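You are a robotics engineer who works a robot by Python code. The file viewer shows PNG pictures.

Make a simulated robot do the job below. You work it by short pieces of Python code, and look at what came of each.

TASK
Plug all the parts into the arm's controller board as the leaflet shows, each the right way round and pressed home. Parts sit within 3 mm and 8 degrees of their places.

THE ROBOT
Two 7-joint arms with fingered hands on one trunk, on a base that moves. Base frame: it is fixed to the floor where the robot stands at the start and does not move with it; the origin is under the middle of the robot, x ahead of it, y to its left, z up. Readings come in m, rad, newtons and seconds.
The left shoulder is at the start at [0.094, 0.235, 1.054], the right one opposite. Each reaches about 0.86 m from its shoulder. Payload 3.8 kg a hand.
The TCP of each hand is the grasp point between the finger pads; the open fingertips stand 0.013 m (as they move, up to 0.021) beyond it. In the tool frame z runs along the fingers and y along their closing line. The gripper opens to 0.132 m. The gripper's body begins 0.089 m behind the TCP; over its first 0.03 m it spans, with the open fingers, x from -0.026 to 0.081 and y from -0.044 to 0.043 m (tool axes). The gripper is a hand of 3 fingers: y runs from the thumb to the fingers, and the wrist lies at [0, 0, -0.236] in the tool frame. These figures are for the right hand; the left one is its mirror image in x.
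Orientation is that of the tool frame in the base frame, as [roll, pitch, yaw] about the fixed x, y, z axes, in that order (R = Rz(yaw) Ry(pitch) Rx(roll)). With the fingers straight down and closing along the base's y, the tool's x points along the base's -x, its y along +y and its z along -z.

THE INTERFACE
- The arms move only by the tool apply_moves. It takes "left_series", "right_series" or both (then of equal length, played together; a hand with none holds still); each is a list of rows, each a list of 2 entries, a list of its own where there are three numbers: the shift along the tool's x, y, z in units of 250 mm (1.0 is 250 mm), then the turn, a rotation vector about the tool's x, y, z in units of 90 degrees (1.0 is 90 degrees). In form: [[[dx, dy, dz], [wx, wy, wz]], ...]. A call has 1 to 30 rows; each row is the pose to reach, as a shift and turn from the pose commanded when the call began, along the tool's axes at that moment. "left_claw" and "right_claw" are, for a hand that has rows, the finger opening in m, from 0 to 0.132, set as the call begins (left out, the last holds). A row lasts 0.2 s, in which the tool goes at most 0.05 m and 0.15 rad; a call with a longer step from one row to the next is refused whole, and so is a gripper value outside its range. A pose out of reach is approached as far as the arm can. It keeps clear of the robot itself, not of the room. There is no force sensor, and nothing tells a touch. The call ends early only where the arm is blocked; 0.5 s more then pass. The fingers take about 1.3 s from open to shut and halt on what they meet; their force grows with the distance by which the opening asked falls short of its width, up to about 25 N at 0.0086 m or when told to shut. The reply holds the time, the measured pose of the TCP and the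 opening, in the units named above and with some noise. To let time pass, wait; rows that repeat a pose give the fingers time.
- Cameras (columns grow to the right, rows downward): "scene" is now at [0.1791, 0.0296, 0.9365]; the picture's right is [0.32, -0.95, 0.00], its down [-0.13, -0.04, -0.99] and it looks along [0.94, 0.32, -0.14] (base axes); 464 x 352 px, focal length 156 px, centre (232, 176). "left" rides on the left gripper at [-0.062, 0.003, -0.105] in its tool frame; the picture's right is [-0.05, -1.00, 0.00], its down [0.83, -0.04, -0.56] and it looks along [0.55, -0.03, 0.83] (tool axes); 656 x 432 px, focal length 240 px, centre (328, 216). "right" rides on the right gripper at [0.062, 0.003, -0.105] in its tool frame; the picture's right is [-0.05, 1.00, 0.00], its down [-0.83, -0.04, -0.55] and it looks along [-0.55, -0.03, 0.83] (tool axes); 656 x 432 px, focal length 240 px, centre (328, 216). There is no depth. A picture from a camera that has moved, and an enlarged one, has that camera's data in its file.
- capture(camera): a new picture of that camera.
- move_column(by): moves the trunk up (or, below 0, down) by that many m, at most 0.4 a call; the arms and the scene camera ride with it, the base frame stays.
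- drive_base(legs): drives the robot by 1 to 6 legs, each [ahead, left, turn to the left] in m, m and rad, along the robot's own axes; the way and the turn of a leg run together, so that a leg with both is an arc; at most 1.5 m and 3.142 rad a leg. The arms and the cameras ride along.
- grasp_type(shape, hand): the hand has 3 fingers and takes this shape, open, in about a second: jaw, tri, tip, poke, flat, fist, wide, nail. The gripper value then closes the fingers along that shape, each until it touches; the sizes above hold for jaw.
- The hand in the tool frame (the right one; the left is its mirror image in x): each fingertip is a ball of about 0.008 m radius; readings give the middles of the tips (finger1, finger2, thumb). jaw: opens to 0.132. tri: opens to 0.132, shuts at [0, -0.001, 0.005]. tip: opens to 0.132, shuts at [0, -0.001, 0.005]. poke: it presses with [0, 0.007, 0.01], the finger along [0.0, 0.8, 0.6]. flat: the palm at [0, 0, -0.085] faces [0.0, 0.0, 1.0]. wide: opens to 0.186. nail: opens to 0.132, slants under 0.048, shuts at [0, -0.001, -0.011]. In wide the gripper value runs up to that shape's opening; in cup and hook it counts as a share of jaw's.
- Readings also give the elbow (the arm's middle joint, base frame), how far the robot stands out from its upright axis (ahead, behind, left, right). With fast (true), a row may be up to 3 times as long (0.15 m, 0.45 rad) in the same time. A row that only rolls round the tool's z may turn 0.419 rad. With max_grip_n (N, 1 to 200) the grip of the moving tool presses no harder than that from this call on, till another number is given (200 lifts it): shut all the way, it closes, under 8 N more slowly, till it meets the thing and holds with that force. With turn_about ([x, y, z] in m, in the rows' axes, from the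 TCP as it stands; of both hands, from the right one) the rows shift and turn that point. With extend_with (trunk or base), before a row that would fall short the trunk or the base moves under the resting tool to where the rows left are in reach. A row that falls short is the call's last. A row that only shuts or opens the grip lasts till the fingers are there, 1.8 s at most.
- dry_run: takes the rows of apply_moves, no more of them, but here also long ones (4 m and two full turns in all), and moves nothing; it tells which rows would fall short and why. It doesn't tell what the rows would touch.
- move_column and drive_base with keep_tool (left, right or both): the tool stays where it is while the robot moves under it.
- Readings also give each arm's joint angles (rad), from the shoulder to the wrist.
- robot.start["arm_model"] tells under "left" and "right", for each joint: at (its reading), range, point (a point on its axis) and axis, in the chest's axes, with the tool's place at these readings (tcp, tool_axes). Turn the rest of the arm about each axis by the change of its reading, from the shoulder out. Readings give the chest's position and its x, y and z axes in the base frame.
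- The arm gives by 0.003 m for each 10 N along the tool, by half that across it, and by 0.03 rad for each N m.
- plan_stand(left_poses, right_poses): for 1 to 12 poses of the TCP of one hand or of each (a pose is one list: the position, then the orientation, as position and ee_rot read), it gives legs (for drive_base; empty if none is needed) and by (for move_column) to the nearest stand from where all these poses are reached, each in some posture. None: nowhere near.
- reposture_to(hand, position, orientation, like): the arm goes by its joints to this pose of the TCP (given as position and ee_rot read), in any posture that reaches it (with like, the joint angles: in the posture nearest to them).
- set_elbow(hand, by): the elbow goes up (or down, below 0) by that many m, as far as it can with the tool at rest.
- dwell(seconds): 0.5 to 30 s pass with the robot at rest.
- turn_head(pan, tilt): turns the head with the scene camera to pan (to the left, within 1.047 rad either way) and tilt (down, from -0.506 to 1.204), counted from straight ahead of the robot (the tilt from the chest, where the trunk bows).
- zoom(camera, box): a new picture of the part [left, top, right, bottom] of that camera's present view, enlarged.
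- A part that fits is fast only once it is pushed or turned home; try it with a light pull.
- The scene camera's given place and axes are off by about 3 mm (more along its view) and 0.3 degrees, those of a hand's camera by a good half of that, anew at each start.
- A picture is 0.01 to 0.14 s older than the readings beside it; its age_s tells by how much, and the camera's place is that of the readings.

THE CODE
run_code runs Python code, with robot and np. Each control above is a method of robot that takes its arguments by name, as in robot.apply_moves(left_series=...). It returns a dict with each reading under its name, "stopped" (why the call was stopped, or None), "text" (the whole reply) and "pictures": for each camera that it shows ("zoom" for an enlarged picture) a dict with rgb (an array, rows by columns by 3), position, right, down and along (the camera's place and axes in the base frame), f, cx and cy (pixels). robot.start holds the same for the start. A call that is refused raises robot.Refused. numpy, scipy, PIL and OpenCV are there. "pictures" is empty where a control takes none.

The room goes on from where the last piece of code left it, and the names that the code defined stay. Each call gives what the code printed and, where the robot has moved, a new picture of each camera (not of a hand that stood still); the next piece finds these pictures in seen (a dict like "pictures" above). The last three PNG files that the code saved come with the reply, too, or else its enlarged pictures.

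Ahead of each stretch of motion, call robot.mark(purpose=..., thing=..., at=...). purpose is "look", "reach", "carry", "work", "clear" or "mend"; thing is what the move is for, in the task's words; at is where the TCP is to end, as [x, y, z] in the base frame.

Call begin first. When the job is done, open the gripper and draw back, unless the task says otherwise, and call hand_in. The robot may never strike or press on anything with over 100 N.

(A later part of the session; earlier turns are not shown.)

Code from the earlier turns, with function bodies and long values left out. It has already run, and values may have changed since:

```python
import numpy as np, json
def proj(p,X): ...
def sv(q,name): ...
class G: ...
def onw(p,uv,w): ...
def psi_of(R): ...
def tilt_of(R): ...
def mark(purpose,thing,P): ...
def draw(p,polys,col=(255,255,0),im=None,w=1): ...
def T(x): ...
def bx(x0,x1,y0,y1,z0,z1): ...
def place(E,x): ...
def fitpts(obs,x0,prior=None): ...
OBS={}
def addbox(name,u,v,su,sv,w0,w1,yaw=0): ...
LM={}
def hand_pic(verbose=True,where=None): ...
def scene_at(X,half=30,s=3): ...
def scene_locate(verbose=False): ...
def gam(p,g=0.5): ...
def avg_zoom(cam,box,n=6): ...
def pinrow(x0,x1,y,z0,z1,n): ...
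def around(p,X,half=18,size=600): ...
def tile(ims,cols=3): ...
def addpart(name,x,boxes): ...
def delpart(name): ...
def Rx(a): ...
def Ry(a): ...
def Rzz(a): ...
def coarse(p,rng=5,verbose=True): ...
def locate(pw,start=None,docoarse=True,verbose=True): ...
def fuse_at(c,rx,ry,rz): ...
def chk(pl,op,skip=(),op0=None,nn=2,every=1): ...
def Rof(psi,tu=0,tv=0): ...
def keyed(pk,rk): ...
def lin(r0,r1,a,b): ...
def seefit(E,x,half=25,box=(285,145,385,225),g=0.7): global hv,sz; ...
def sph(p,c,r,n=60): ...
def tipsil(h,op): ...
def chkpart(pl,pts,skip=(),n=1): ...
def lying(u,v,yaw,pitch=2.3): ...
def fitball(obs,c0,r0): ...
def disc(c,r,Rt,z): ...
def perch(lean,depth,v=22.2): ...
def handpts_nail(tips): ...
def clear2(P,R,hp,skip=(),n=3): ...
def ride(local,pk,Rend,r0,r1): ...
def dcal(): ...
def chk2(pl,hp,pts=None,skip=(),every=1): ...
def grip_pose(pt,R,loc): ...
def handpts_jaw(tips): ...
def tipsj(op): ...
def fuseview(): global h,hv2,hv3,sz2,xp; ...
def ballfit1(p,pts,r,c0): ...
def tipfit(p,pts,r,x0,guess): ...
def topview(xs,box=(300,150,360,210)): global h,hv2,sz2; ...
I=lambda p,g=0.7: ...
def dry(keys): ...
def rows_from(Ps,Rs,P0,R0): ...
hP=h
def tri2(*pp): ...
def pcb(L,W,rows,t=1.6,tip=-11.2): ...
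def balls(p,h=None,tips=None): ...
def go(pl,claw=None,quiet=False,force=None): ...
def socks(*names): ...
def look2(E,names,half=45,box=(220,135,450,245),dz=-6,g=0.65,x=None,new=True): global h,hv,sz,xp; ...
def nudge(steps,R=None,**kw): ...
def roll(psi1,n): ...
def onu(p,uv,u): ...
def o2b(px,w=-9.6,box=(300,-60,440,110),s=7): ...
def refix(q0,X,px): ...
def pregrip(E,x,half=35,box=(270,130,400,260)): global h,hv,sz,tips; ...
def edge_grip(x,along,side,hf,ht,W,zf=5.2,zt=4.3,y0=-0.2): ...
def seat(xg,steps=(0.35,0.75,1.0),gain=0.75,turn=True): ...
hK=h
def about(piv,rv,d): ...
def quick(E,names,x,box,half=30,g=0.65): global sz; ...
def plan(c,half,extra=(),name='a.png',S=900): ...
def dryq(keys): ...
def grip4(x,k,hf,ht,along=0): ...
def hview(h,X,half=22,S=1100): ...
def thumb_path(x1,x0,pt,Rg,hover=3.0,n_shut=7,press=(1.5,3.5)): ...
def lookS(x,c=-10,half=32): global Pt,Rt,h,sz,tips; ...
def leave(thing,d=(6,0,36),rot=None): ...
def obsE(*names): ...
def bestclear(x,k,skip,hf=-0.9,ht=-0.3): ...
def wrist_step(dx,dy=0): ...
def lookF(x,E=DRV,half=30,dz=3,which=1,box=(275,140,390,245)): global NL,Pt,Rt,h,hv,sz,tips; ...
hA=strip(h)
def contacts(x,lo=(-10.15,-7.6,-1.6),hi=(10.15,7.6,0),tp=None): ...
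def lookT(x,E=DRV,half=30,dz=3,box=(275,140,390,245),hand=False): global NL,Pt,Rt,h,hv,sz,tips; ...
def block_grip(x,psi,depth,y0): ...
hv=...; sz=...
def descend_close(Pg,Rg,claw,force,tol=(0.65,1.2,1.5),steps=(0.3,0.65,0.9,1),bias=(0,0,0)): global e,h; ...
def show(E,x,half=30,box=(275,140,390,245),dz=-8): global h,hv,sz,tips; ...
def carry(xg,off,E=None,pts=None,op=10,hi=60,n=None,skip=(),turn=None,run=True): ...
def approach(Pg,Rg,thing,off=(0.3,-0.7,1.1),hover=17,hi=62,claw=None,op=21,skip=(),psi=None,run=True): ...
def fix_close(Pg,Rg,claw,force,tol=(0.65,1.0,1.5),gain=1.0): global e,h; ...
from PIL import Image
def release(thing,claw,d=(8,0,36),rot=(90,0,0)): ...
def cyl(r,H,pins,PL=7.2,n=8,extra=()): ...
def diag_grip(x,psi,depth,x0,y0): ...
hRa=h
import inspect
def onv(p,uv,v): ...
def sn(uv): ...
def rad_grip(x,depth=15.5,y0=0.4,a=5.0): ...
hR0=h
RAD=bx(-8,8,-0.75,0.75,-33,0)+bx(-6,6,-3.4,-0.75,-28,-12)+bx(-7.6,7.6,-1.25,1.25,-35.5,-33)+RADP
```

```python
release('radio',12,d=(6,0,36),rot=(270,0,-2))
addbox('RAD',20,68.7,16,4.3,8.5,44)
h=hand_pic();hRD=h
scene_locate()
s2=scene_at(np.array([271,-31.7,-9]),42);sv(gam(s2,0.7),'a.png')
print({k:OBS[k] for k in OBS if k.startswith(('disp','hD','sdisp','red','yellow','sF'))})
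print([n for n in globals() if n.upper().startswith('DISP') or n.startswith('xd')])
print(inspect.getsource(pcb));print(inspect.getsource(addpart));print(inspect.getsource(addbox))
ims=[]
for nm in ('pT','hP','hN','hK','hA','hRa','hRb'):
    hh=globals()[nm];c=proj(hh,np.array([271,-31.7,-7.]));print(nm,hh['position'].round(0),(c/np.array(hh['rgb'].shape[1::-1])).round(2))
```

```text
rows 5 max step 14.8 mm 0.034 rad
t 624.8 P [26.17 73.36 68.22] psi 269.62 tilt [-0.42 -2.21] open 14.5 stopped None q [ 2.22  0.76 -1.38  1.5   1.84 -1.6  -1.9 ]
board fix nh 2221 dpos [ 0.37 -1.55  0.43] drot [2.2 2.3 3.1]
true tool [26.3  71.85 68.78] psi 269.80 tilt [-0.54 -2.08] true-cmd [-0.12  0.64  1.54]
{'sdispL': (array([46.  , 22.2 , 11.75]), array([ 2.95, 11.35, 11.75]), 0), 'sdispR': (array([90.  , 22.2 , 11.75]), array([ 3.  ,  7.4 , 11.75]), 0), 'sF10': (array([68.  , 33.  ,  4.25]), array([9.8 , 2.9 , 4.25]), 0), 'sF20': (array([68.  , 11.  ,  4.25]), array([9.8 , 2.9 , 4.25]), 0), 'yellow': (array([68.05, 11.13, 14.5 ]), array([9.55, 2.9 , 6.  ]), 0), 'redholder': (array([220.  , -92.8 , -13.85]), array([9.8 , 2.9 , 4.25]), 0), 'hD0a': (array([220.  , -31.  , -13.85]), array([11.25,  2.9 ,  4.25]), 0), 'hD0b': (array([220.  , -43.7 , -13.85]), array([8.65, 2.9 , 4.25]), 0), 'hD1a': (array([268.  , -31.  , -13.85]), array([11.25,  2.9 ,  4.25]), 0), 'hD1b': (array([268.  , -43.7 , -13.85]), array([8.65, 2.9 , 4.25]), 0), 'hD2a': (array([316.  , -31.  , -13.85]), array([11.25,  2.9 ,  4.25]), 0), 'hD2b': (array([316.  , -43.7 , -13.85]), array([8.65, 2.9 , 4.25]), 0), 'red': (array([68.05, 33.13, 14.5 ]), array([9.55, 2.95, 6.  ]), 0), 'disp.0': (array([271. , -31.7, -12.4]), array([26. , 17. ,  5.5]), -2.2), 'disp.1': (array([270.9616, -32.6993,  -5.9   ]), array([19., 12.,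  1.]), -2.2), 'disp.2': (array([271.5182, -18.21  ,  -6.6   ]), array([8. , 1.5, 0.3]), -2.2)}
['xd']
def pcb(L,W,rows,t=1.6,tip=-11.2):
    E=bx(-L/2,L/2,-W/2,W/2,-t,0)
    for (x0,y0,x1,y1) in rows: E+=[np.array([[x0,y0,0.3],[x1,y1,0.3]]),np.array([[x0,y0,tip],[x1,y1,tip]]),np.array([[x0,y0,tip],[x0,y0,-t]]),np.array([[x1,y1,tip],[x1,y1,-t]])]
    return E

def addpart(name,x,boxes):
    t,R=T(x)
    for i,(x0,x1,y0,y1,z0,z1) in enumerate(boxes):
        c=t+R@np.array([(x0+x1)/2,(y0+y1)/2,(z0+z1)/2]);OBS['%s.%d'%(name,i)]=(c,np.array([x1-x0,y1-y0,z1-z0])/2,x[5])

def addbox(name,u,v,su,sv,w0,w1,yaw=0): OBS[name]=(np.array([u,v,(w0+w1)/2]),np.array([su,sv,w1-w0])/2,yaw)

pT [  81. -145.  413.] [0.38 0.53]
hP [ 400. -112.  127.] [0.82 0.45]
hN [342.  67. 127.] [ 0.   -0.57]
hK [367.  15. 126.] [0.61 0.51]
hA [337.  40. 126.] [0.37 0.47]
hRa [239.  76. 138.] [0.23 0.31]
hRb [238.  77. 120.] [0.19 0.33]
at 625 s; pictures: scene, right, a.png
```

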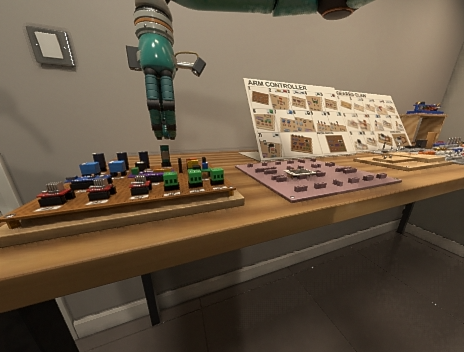

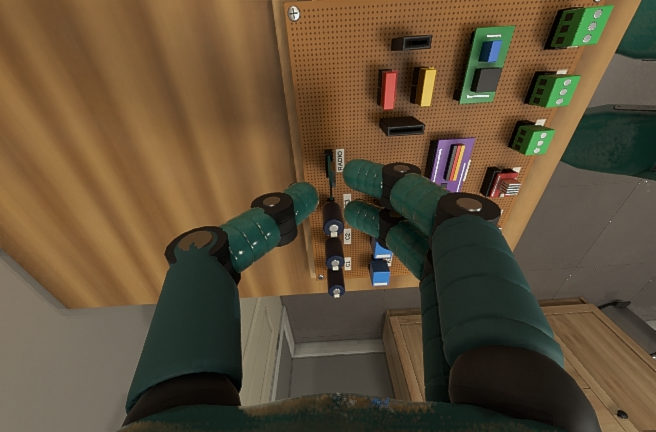

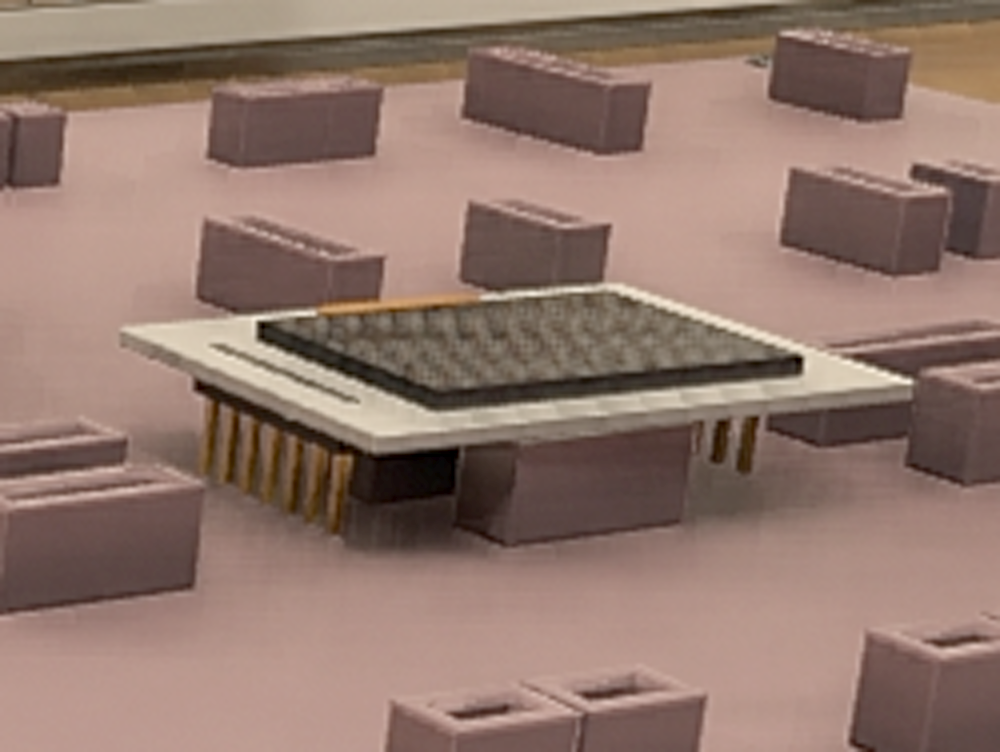

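```python
xd0=np.array([271,-31.7,-6.9,0,0,-2.2])
DISP=pcb(52,34,[(-22,-8.4,-22,8.4),(22,-4.2,22,4.2)])+bx(-19,19,-13,11,0,2)
vs=[hview(hh,[271,-31.7,-7],42,900) for hh in (hP,hA,hRa,hK)]
ims=[np.array(draw(gam(v,0.8),place(DISP,xd0)))[:760,:895] for v in vs]
Image.fromarray(np.vstack([np.hstack(ims[:2]),np.hstack(ims[2:])])).save('a.png')
draw(gam(s2,0.7),place(DISP,xd0)).save('b.png')
v=hview(hRD,[68,22,20],40,1100);draw(gam(v,0.5),socks('sdispL','sdispR'),col=(0,255,255)).save('c.png')
```

```text
at 625 s; pictures: a.png, b.png, c.png
```

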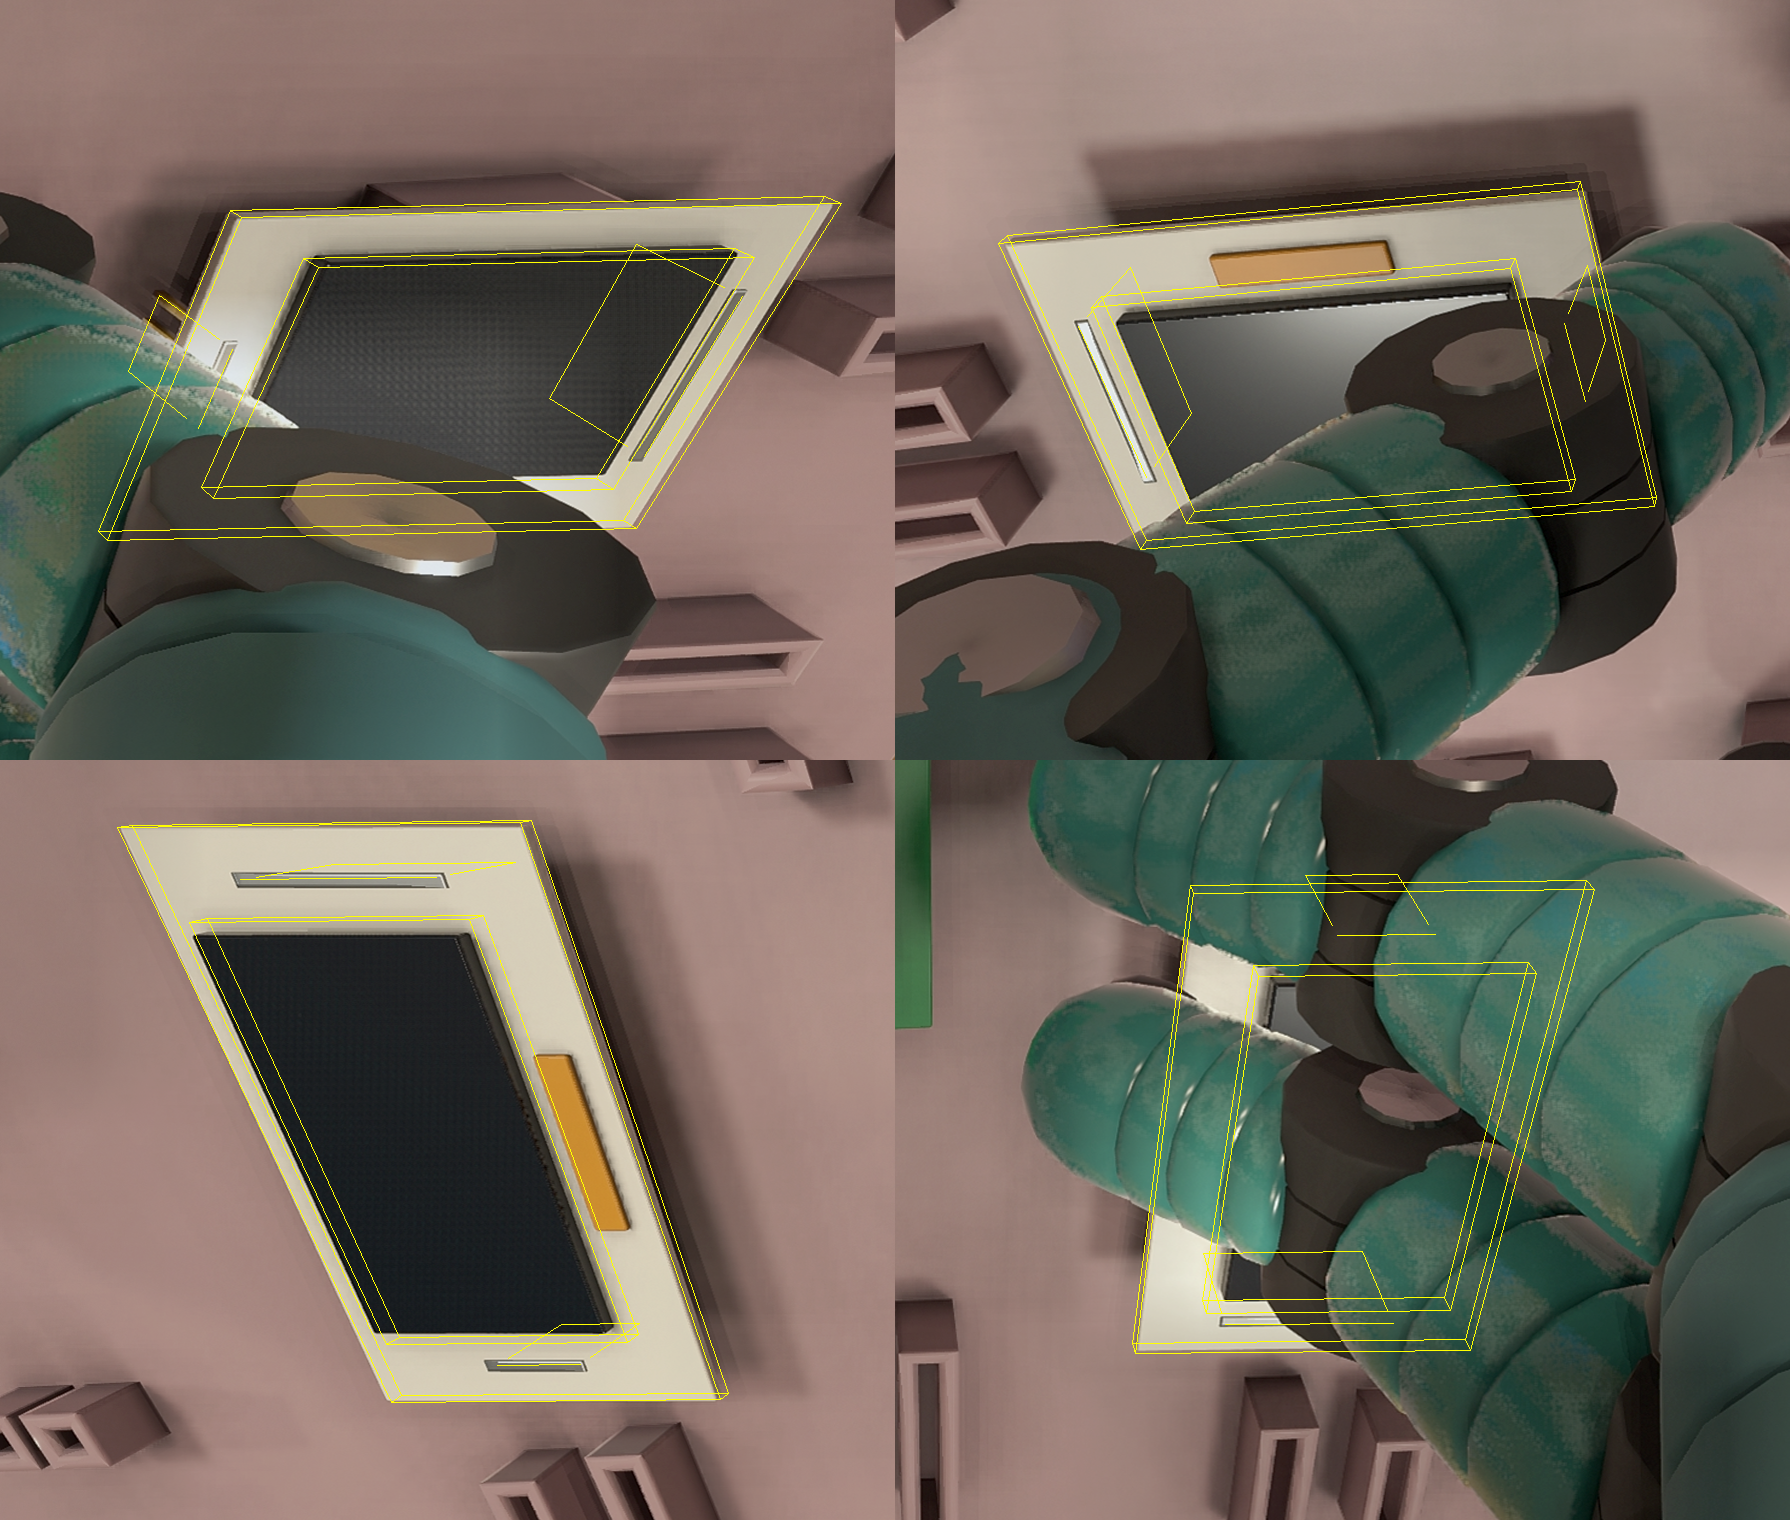

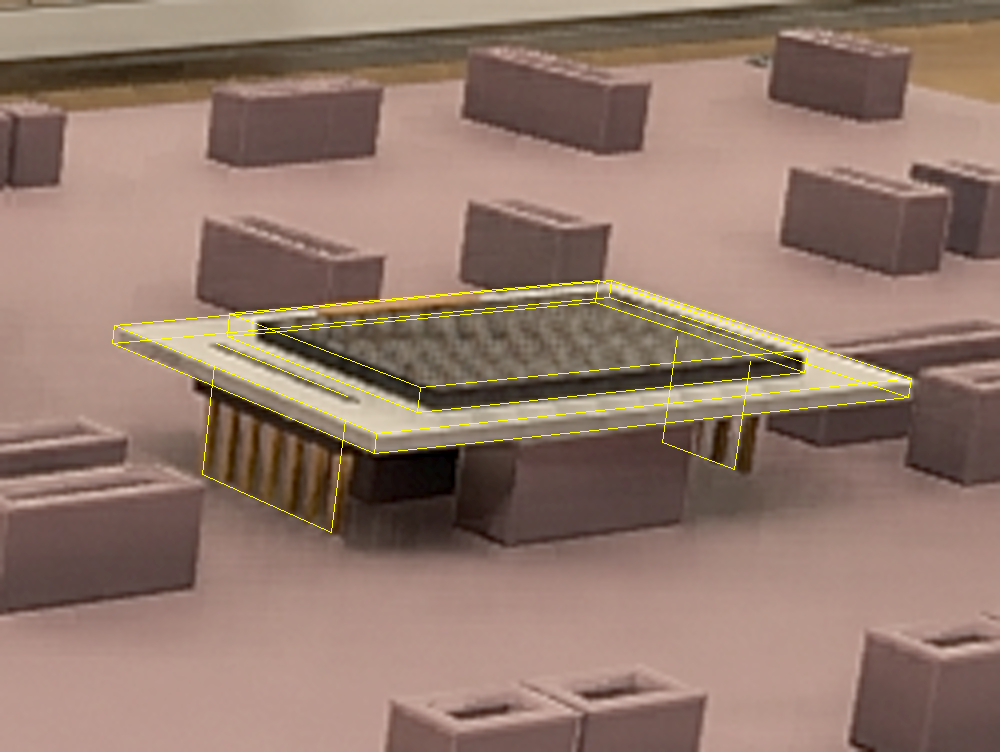

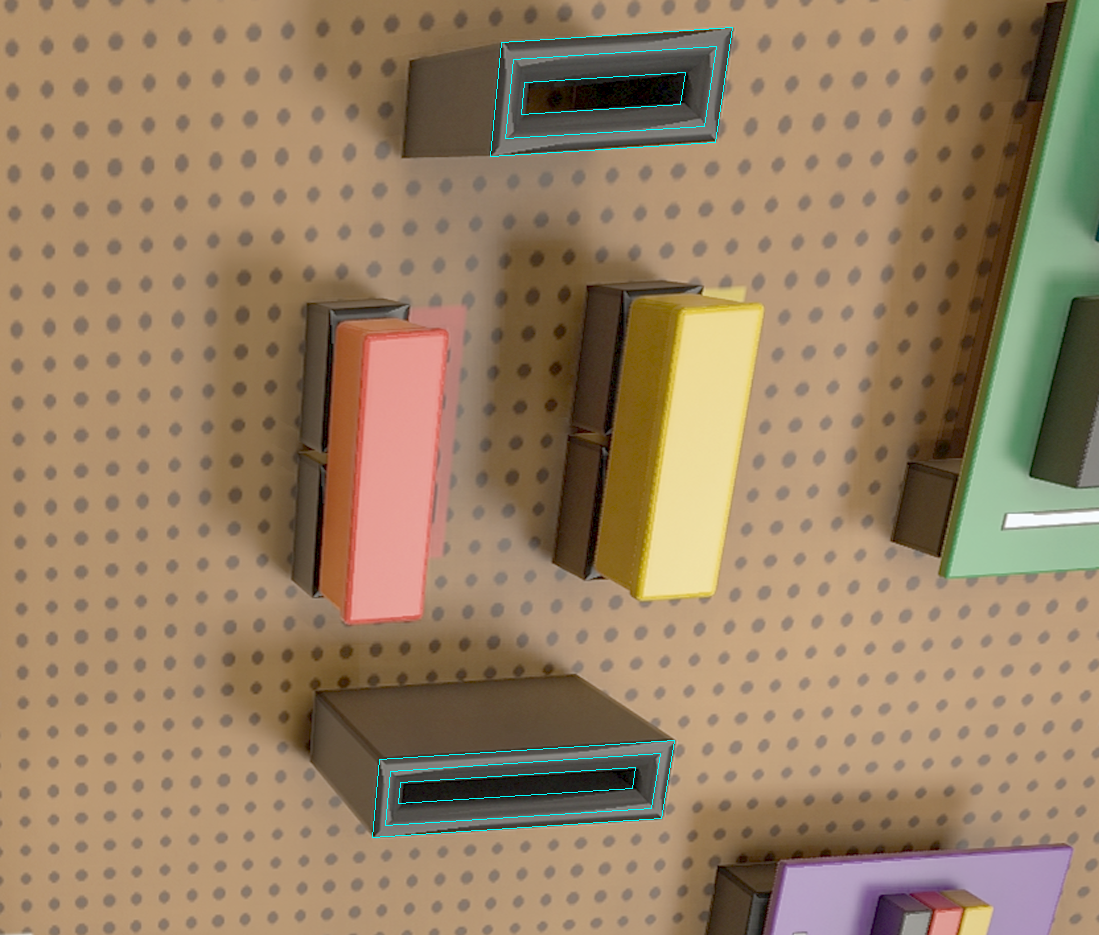

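```python
DISP=pcb(52,34,[(-22,-8.4,-22,8.4),(22,-4.2,22,4.2)])+bx(-18,18,-13,10,0,2)+bx(-8,8,11.5,15,0,0.7)
xd0=np.array([271.05,-31.8,-6.95,0,0,-2.2])
Pg,Rg=edge_grip(xd0,0,-1,-0.5,-0.4,34);print(Pg,psi_of(Rg),tilt_of(Rg))
dk=[k for k in OBS if k.startswith('disp')]
print('open',clear2(Pg,Rg,handpts_jaw(tipsj(41)),dk,6));print('closed',clear2(Pg,Rg,handpts_jaw(tipsj(31.5)),dk,6))
for w in (34.8,27.6):
    Pb,Rb=edge_grip(np.array([68.03,22.1,w,0,0,0]),0,-1,-1,-1,34)
    print(w,'closed',clear2(Pb,Rb,handpts_jaw(tipsj(30)),dk,5),'open',clear2(Pb,Rb,handpts_jaw(tipsj(41)),dk,4))
print({k:OBS[k] for k in OBS if k.startswith(('buck','hR','hBZ','hS','hT'))})
pl=approach(Pg,Rg,'display',off=(0.5,-0.3,0.3),hover=17,hi=68,claw=41,op=41,run=False);print(pl[0].round(0))
v=hview(hR0,[271,-31.7,-7],70,1100);sv(gam(v,0.7),'a.png')
v=hview(hRa,[271,-31.7,-7],70,1100);sv(gam(v,0.7),'b.png')
```

```text
[271.0454 -31.9197  -2.6473] 267.8 [-0.0371 -0.9661]
open [(1.0, 'tray', 'thn'), (5.8, 'hD1b', 'f2'), (9.8, 'hBa', 'thd'), (15.9, 'yelholder', 'f2d'), (16.6, 'hD1a', 'th'), (18.0, 'hBZ', 'f1d')]
closed [(0.8, 'tray', 'thn'), (1.2, 'hD1b', 'f2'), (11.9, 'hD1a', 'th'), (12.4, 'hBa', 'thd'), (17.0, 'yelholder', 'f2d'), (19.0, 'hBZ', 'f1d')]
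34.8 closed [(7.9, 'red', 'th'), (8.7, 'yellow', 'f1'), (9.7, 'sdispL', 'f2'), (11.3, 'buck.2', 'f1n'), (12.5, 'sdispR', 'f1')] open [(8.0, 'buck.2', 'f1n'), (9.8, 'buck.1', 'f1n'), (11.5, 'red', 'th'), (12.4, 'yellow', 'f1')]
27.6 closed [(2.7, 'red', 'th'), (3.6, 'yellow', 'f1'), (6.6, 'sdispL', 'f2'), (7.7, 'buck.2', 'f1d'), (9.3, 'buck.1', 'f1n')] open [(3.0, 'buck.2', 'f1n'), (4.3, 'buck.1', 'f1n'), (6.7, 'buck.0', 'f1n'), (7.5, 'red', 'th')]
{'hSL': (array([378.  ,  77.3 , -13.85]), array([ 3.  , 11.35,  4.25]), 0), 'hSR': (array([422.  ,  77.3 , -13.85]), array([3.  , 7.4 , 4.25]), 0), 'buck.0': (array([ 76. , -24. ,  11.6]), array([18.85, 10.4 ,  0.8 ]), 0), 'buck.1': (array([ 70.05, -24.  ,  15.9 ]), array([5.95, 6.  , 3.5 ]), 0), 'buck.2': (array([ 83.7 , -21.  ,  17.35]), array([4.7 , 2.4 , 4.95]), 0), 'hT1': (array([380. , -92.7, -13.9]), array([9.5, 3.5, 4.3]), 0), 'hT2': (array([420. , -92.7, -13.9]), array([9.5, 3.5, 4.3]), 0), 'hR0': (array([370. ,  17.2, -13.9]), array([10. ,  7.5,  4.3]), 0), 'hR1': (array([418. ,  17.2, -13.9]), array([10. ,  7.5,  4.3]), 0), 'hBZ': (array([300.  , -92.75, -13.9 ]), array([3.  , 6.75, 4.3 ]), 0)}
rows 11 max step 39.6 mm 0.005 rad
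0 [39.2 66.4 69.5] [(25.2, 'RAD', 'th'), (32.7, 'sdispL', 'f1n')] 
3 [138.2  24.7  69.5] [(48.7, 'sdispR', 'f2'), (49.8, 'buck.2', 'f2n')] 
6 [237.2 -17.   61.5] [(53.0, 'disp.1', 'f1n'), (54.7, 'disp.0', 'f1n')] 
9 [269.7 -30.7  17.9] [(15.1, 'disp.0', 'f1'), (15.6, 'disp.1', 'f1')] 
10 [270.4 -31.   15.6] [(13.2, 'disp.0', 'f1'), (14.0, 'disp.1', 'f1')] 
every row is in reach
right fingertips at the last pose, as now bent (base frame): [[0.581, 0.155, 0.855], [0.586, 0.178
[[ 39.  66.  68.]
 [ 65.  55.  68.]
 [102.  39.  68.]
 [138.  24.  68.]
 [174.   9.  67.]
 [210.  -6.  64.]
 [237. -18.  60.]
 [257. -26.  41.]
 [268. -30.  22.]
 [270. -31.  16.]
 [271. -32.  14.]]
at 625 s; pictures: scene, a.png, b.png
```

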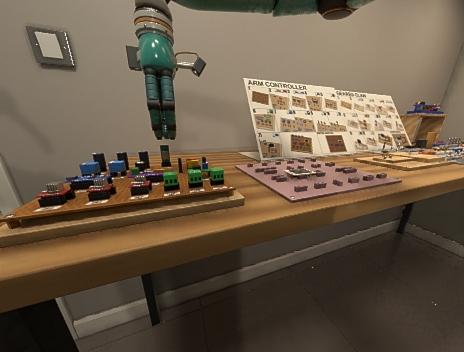

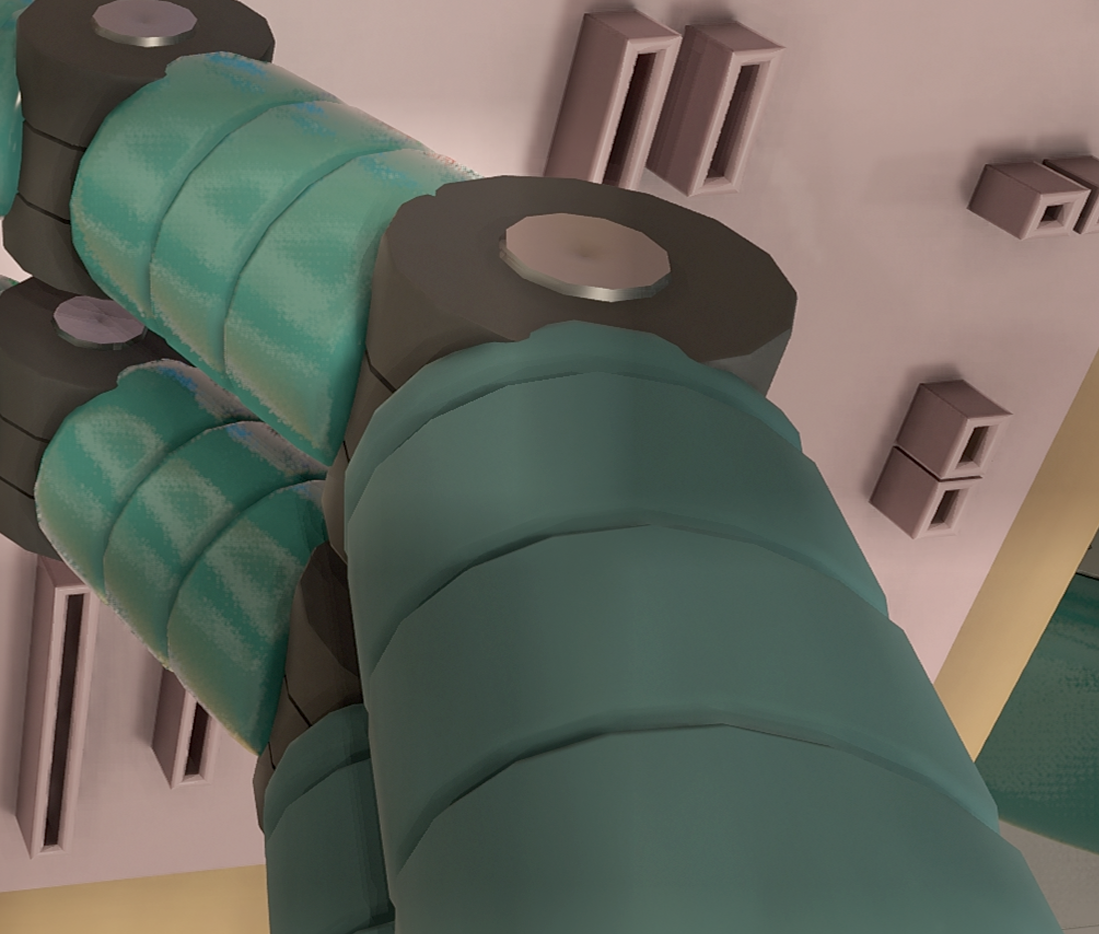

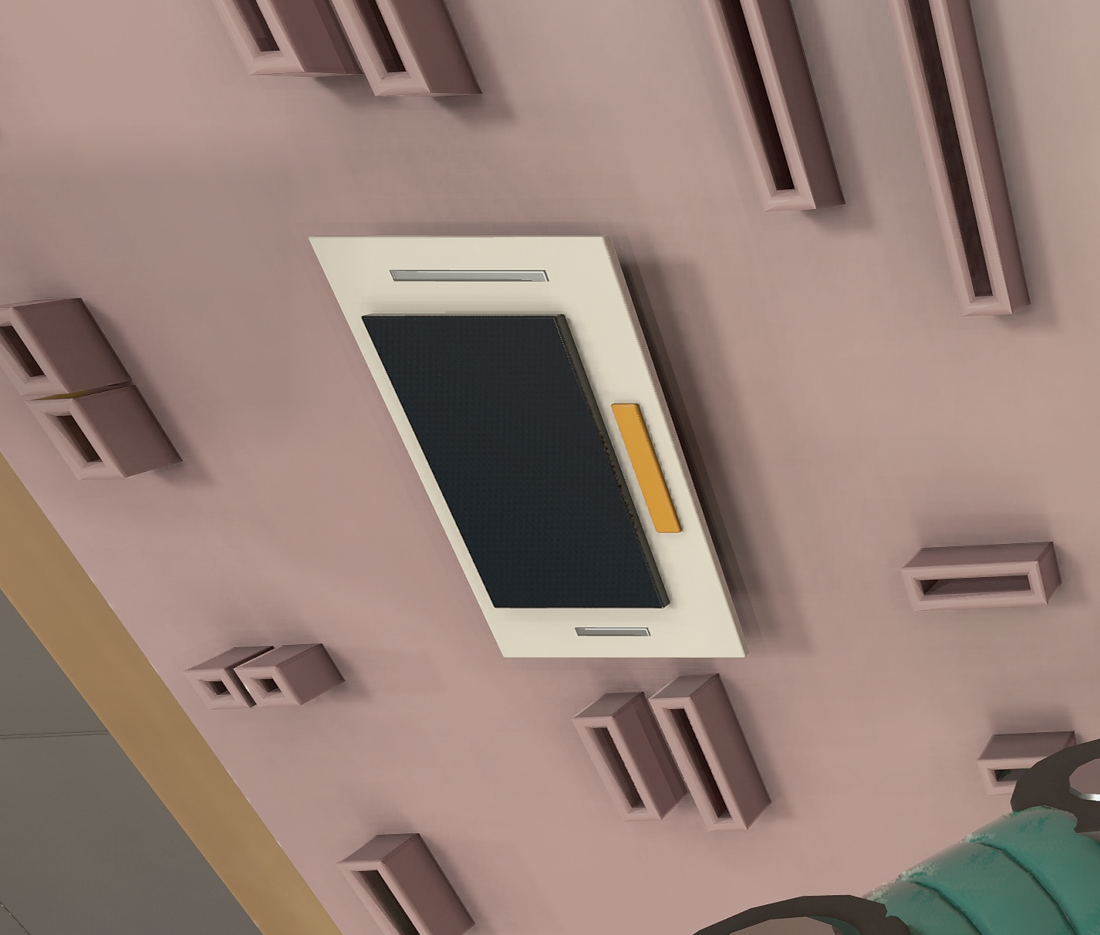

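```python
mark('reach','display',Pg);go(pl,claw=41)
pregrip(DISP,xd0,45,(255,105,415,255))
```

```text
t 627.5 P [270.9  -31.14  15.52] psi 267.60 tilt [-0.28 -1.28] open 42.1 stopped None q [ 2.    1.59 -1.38  2.21  1.79 -1.46 -2.03]
tray fix 6 adj [-0.06 -0.46  0.03 -1.16 -1.35 -0.32] res {'dispO': 0.39, 'h2': 0.35} rms 0.16
true tool [270.98 -31.71  15.46] psi 267.58 tilt [-0.21 -1.35] true-cmd [ 0.44 -0.09  1.41]
open 42.1 [[11.9, 28.1, 5.3], [-12.6, 27.7, 4.9], [0.2, -29.4, 4.7]] 
tips in part frame [[11.71, -28.17, 17.75], [-12.79, -27.67, 18.2], [0.23, 29.37, 17.02]]
at 628 s; pictures: scene, right, a.png, b.png
```

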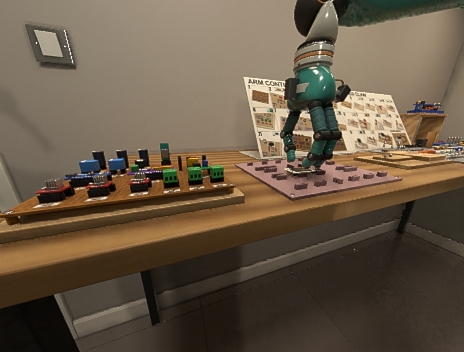

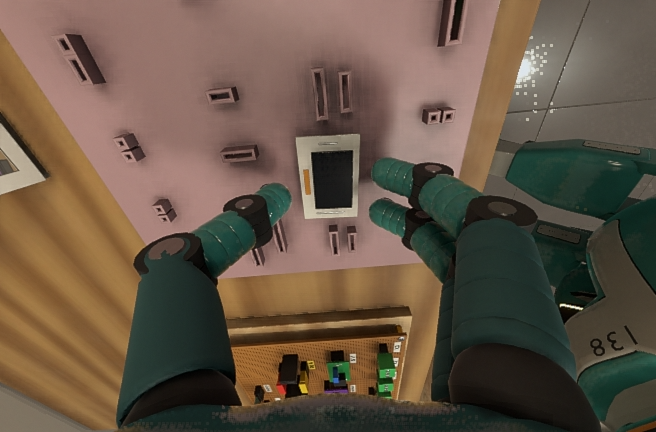

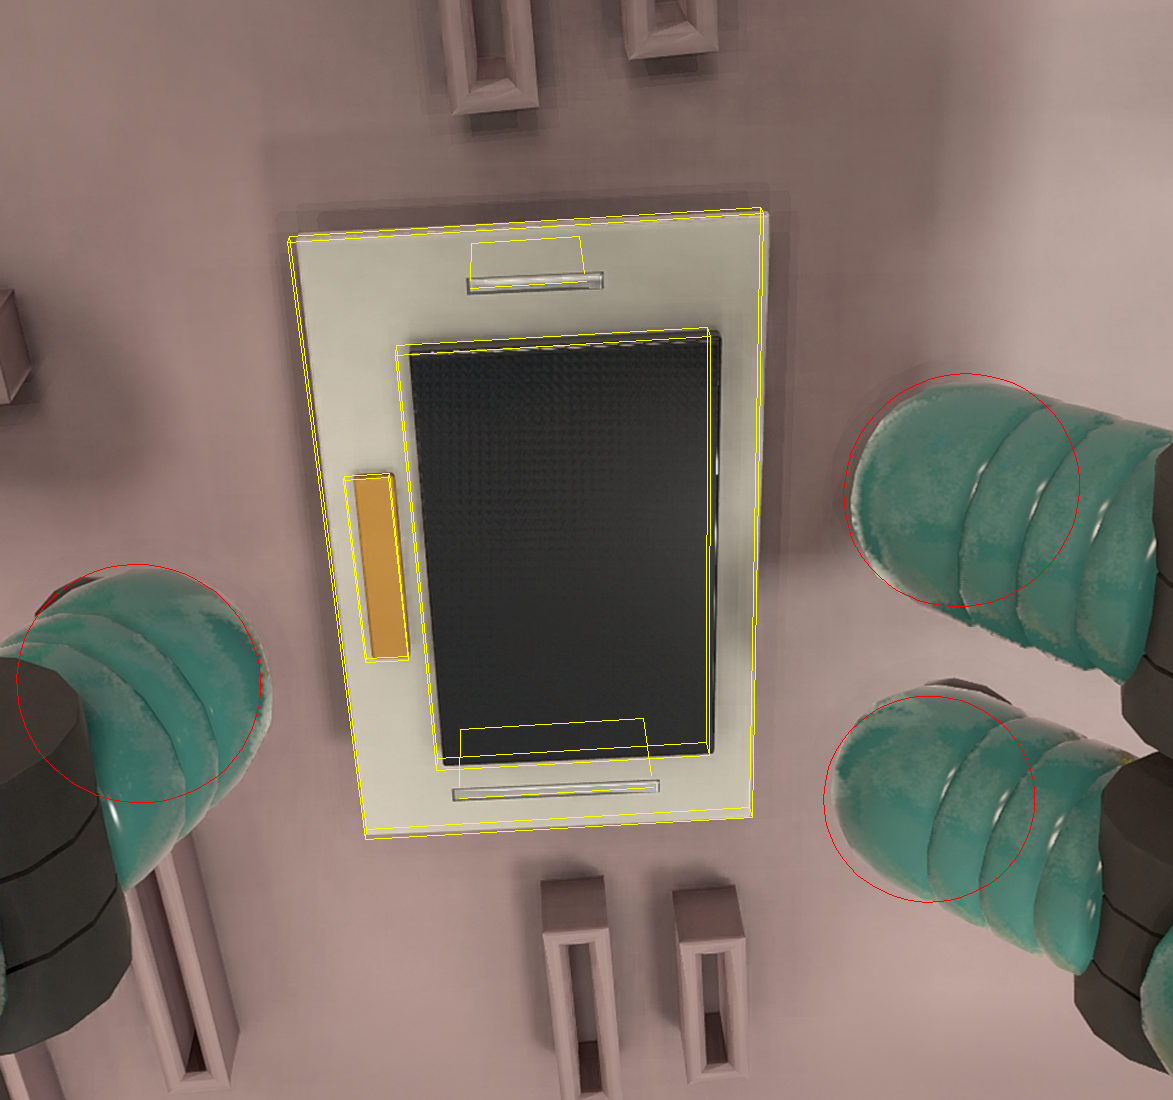

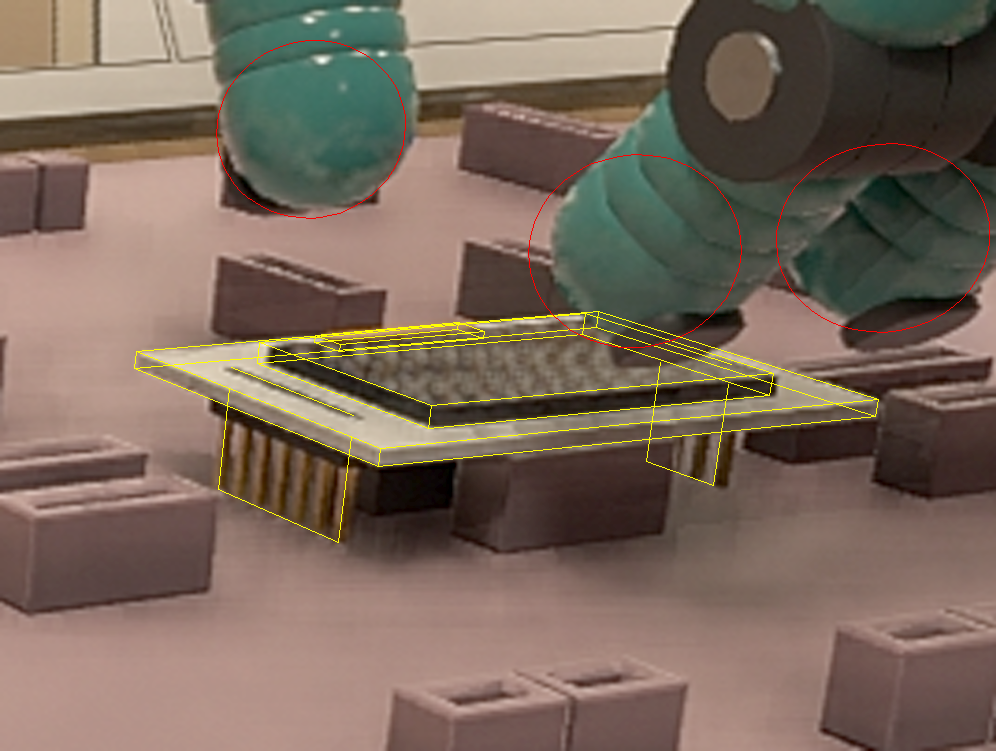

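```python
hD=h
CN=[[26,17,0],[26,-17,0],[-26,-17,0],[-26,17,0]]
obs=[(hv,CN,[(290,241),(769,214),(752,819),(367,839)]),(sz,[[-26,17,0],[-26,-17,0],[26,-17,0]],[(139,352),(381,449),(878,399)])]
xd1,res=fitpts(obs,xd0,prior=[2,2,1,0.5,0.5,3]);print(xd1.round(2),np.round(res,2))
t,R=T(xd1)
def inpart(p,uv,z): return ((onw(p,uv,xd1[2]+z)-t)@R).round(2)
print('marks',inpart(hv,[(467,287),(603,280),(453,795),(659,786)],0.3))
print('screen',inpart(hv,[(411,353),(721,337),(714,754),(444,766)],2))
print('flex',inpart(hv,[(355,478),(395,476),(408,657),(372,659)],0.7))
draw(gam(hv,0.7),place(DISP,xd1)).save('a.png')
```

```text
[271.08 -31.91  -6.9   -0.03  -0.07  -2.42] [ 0.05  0.04 -0.16  0.04  0.07 -0.03 -0.11  0.05 -0.13  0.03 -0.01 -0.02  0.27  0.05  0.   -0.01  0.01 -0.01 -0.02 -0.01]
marks [[ 22.13   4.67   0.28]
 [ 22.08  -5.19   0.27]
 [-21.61   8.99   0.33]
 [-21.84  -8.79   0.32]]
screen [[ 18.07   9.03   1.98]
 [ 17.96 -13.58   1.97]
 [-17.82 -13.32   2.02]
 [-17.55   9.41   2.03]]
flex [[ 8.09 14.27  0.7 ]
 [ 8.07 11.19  0.7 ]
 [-7.69 11.61  0.71]
 [-7.7  14.56  0.72]]
at 628 s; pictures: a.png
```

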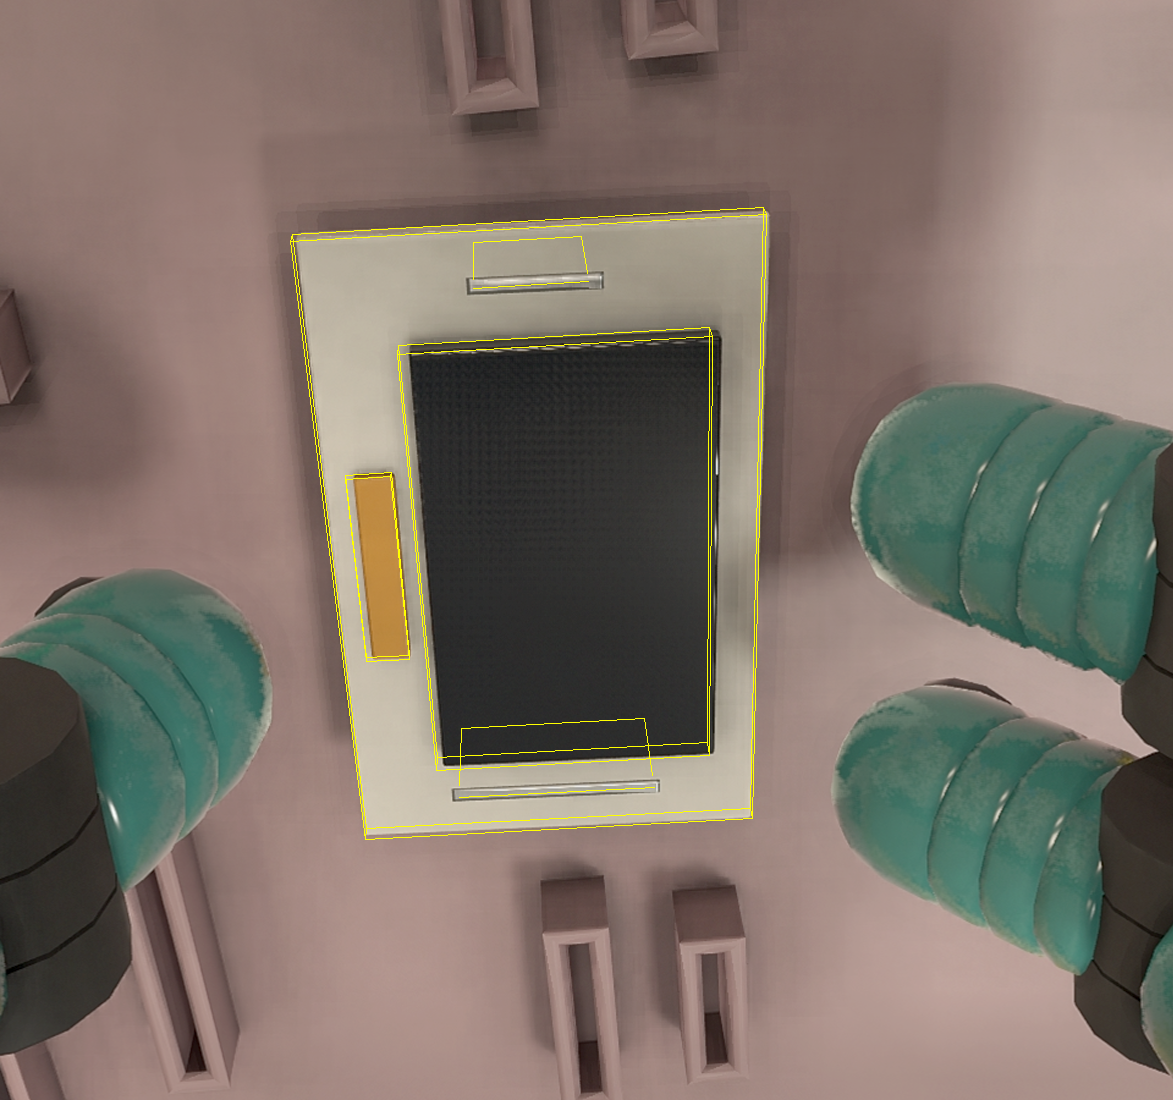

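```python
DISP=pcb(52,34,[(-22,-8.4,-22,8.4),(22,-4.2,22,4.2)])+bx(-18,18,-13.5,9.3,0,2)+bx(-8,8,11.4,14.4,0,0.7)
xd1[3:5]=0
for k in ('dispL','dispR','dispO'): LM.pop(k,None)
Pg,Rg=edge_grip(xd1,0,-1,-0.4,-0.4,34)
ok=descend_close(Pg,Rg,27,6,tol=(1.5,1.2,0.55),bias=np.array([0,0,0.3]));print(ok)
pregrip(DISP,xd1,45,(255,115,415,265))
```

```text
move [  0.09  -0.31 -17.71]
t 628.6 P [270.93 -32.46  -1.98] psi 267.60 tilt [-0.09 -0.89] open 42.1 stopped None q [ 1.96  1.58 -1.39  2.23  1.74 -1.43 -2.02]
tray fix 3 adj [-0.04  0.2  -0.2   0.22 -0.08  0.67] res {} rms 0.04
true tool [270.89 -32.27  -2.19] psi 267.63 tilt [-0.09 -0.88] true-cmd [ 0.25 -0.34  1.47]
err in tool axes [-0.18  0.27 -0.36]
t 630.0 P [270.83 -32.48  -1.58] psi 267.60 tilt [-0.09 -0.78] open 32.4 stopped None q [ 1.96  1.58 -1.39  2.23  1.74 -1.43 -2.02]
True
tray fix 3 adj [ 0.01  0.19 -0.11  0.21 -0.05  0.68] res {} rms 0.04
true tool [270.84 -32.3   -1.7 ] psi 267.63 tilt [-0.09 -0.76] true-cmd [ 0.2  -0.37  1.96]
open 32.4 [[12.3, 23.3, 5.2], [-12.4, 22.7, 5.6], [-0.6, -24.8, 2.8]] 
tips in part frame [[12.09, -23.76, 0.3], [-12.61, -23.19, -0.08], [-0.85, 24.36, 2.07]]
at 630 s; pictures: scene, right, a.png, b.png
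```

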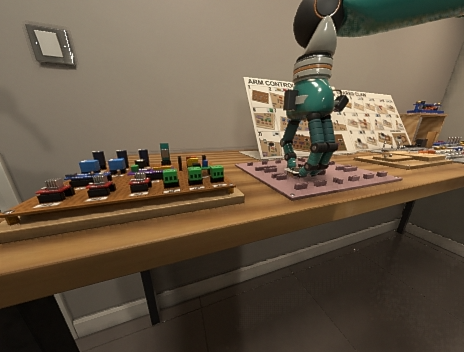

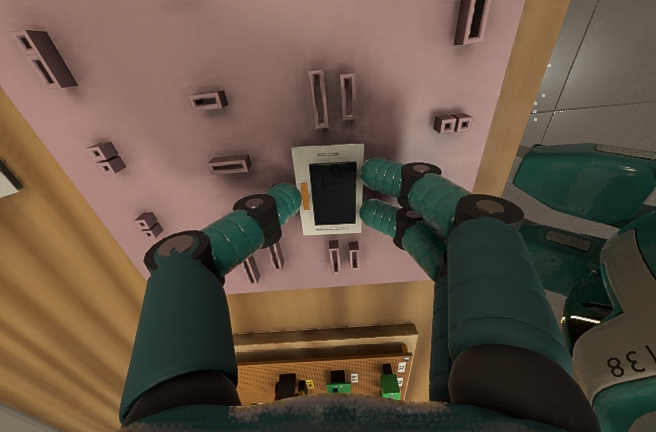

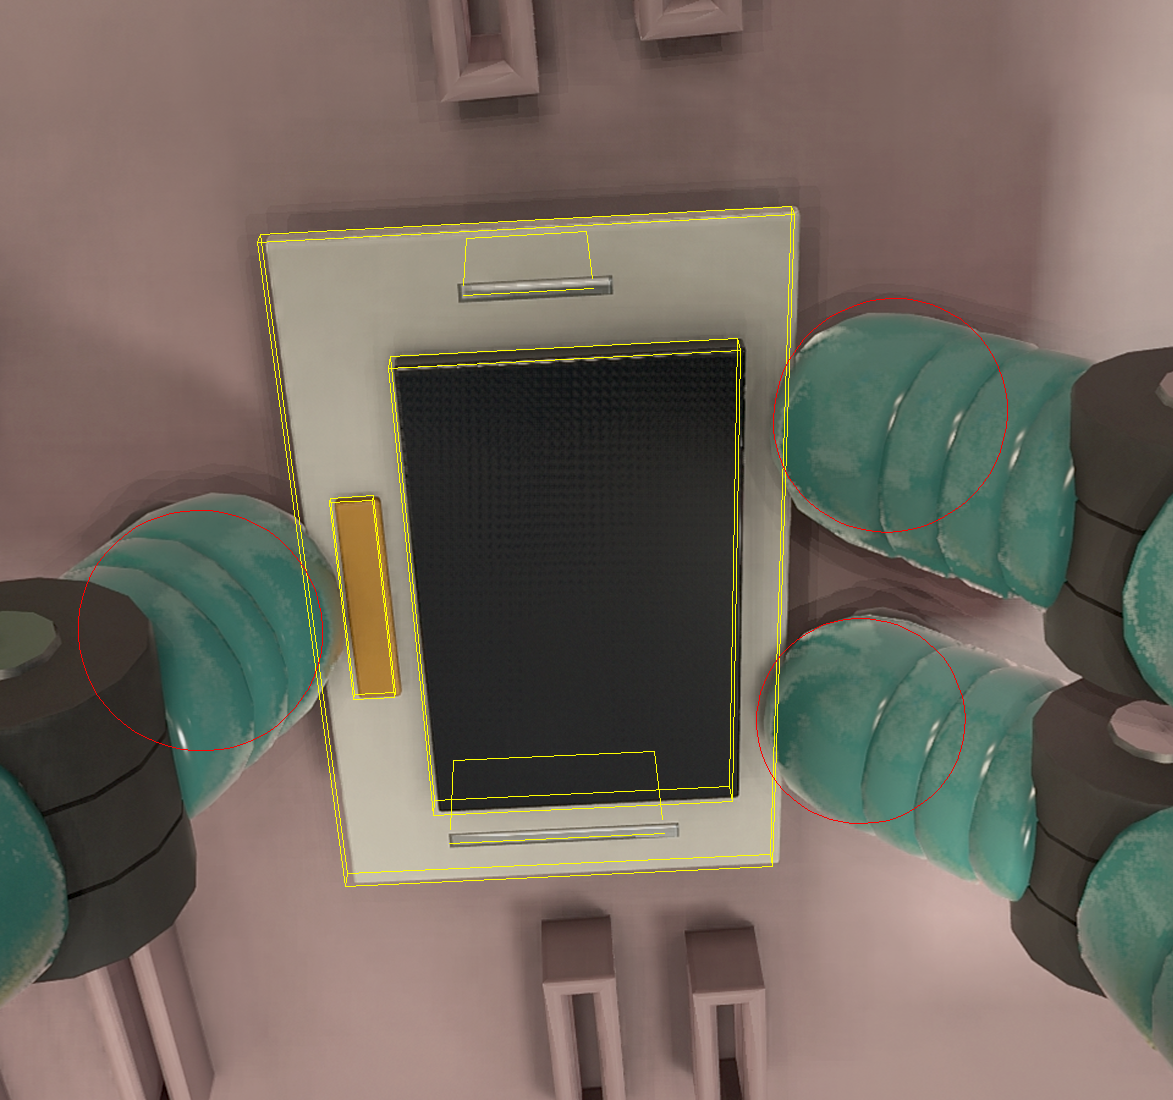

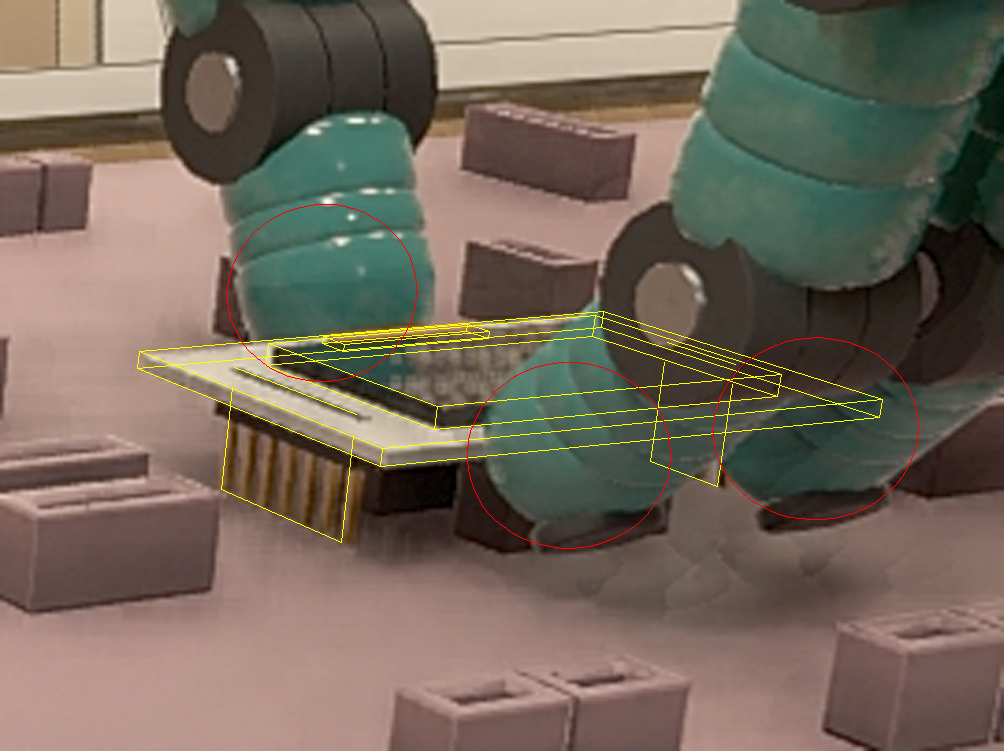

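```python
a=(psi_of(G.cmd[1]),*tilt_of(G.cmd[1]));print(a)
Rn=Rof(a[0],a[1]-0.07,a[2]-1.7)
nudge([(0,0,-0.3),(0,0.05,-0.9),(0,0.1,-1.4)],R=Rn,claw=27,force=2.5)
pregrip(DISP,xd1,45,(255,115,415,265))
```

```text
(np.float64(267.8047241566435), np.float64(0.12358093492727087), np.float64(-0.7028434303390342))
t 631.1 P [270.65 -30.88  -3.18] psi 267.50 tilt [-0.45 -2.42] open 32.4 stopped None q [ 1.96  1.57 -1.39  2.2   1.76 -1.44 -2.04]
tray fix 3 adj [-0.23 -0.31 -0.24  0.02  0.02  0.86] res {} rms 0.03
true tool [270.42 -31.25  -3.42] psi 267.54 tilt [-0.45 -2.42] true-cmd [-0.22  0.58  1.64]
open 32.4 [[12.3, 23.3, 5.2], [-12.4, 22.7, 5.6], [0.2, -24.9, 4.6]] 
tips in part frame [[11.56, -22.88, -0.8], [-13.15, -22.27, -1.07], [-0.51, 25.32, -2.18]]
at 631 s; pictures: scene, a.png, b.png
```

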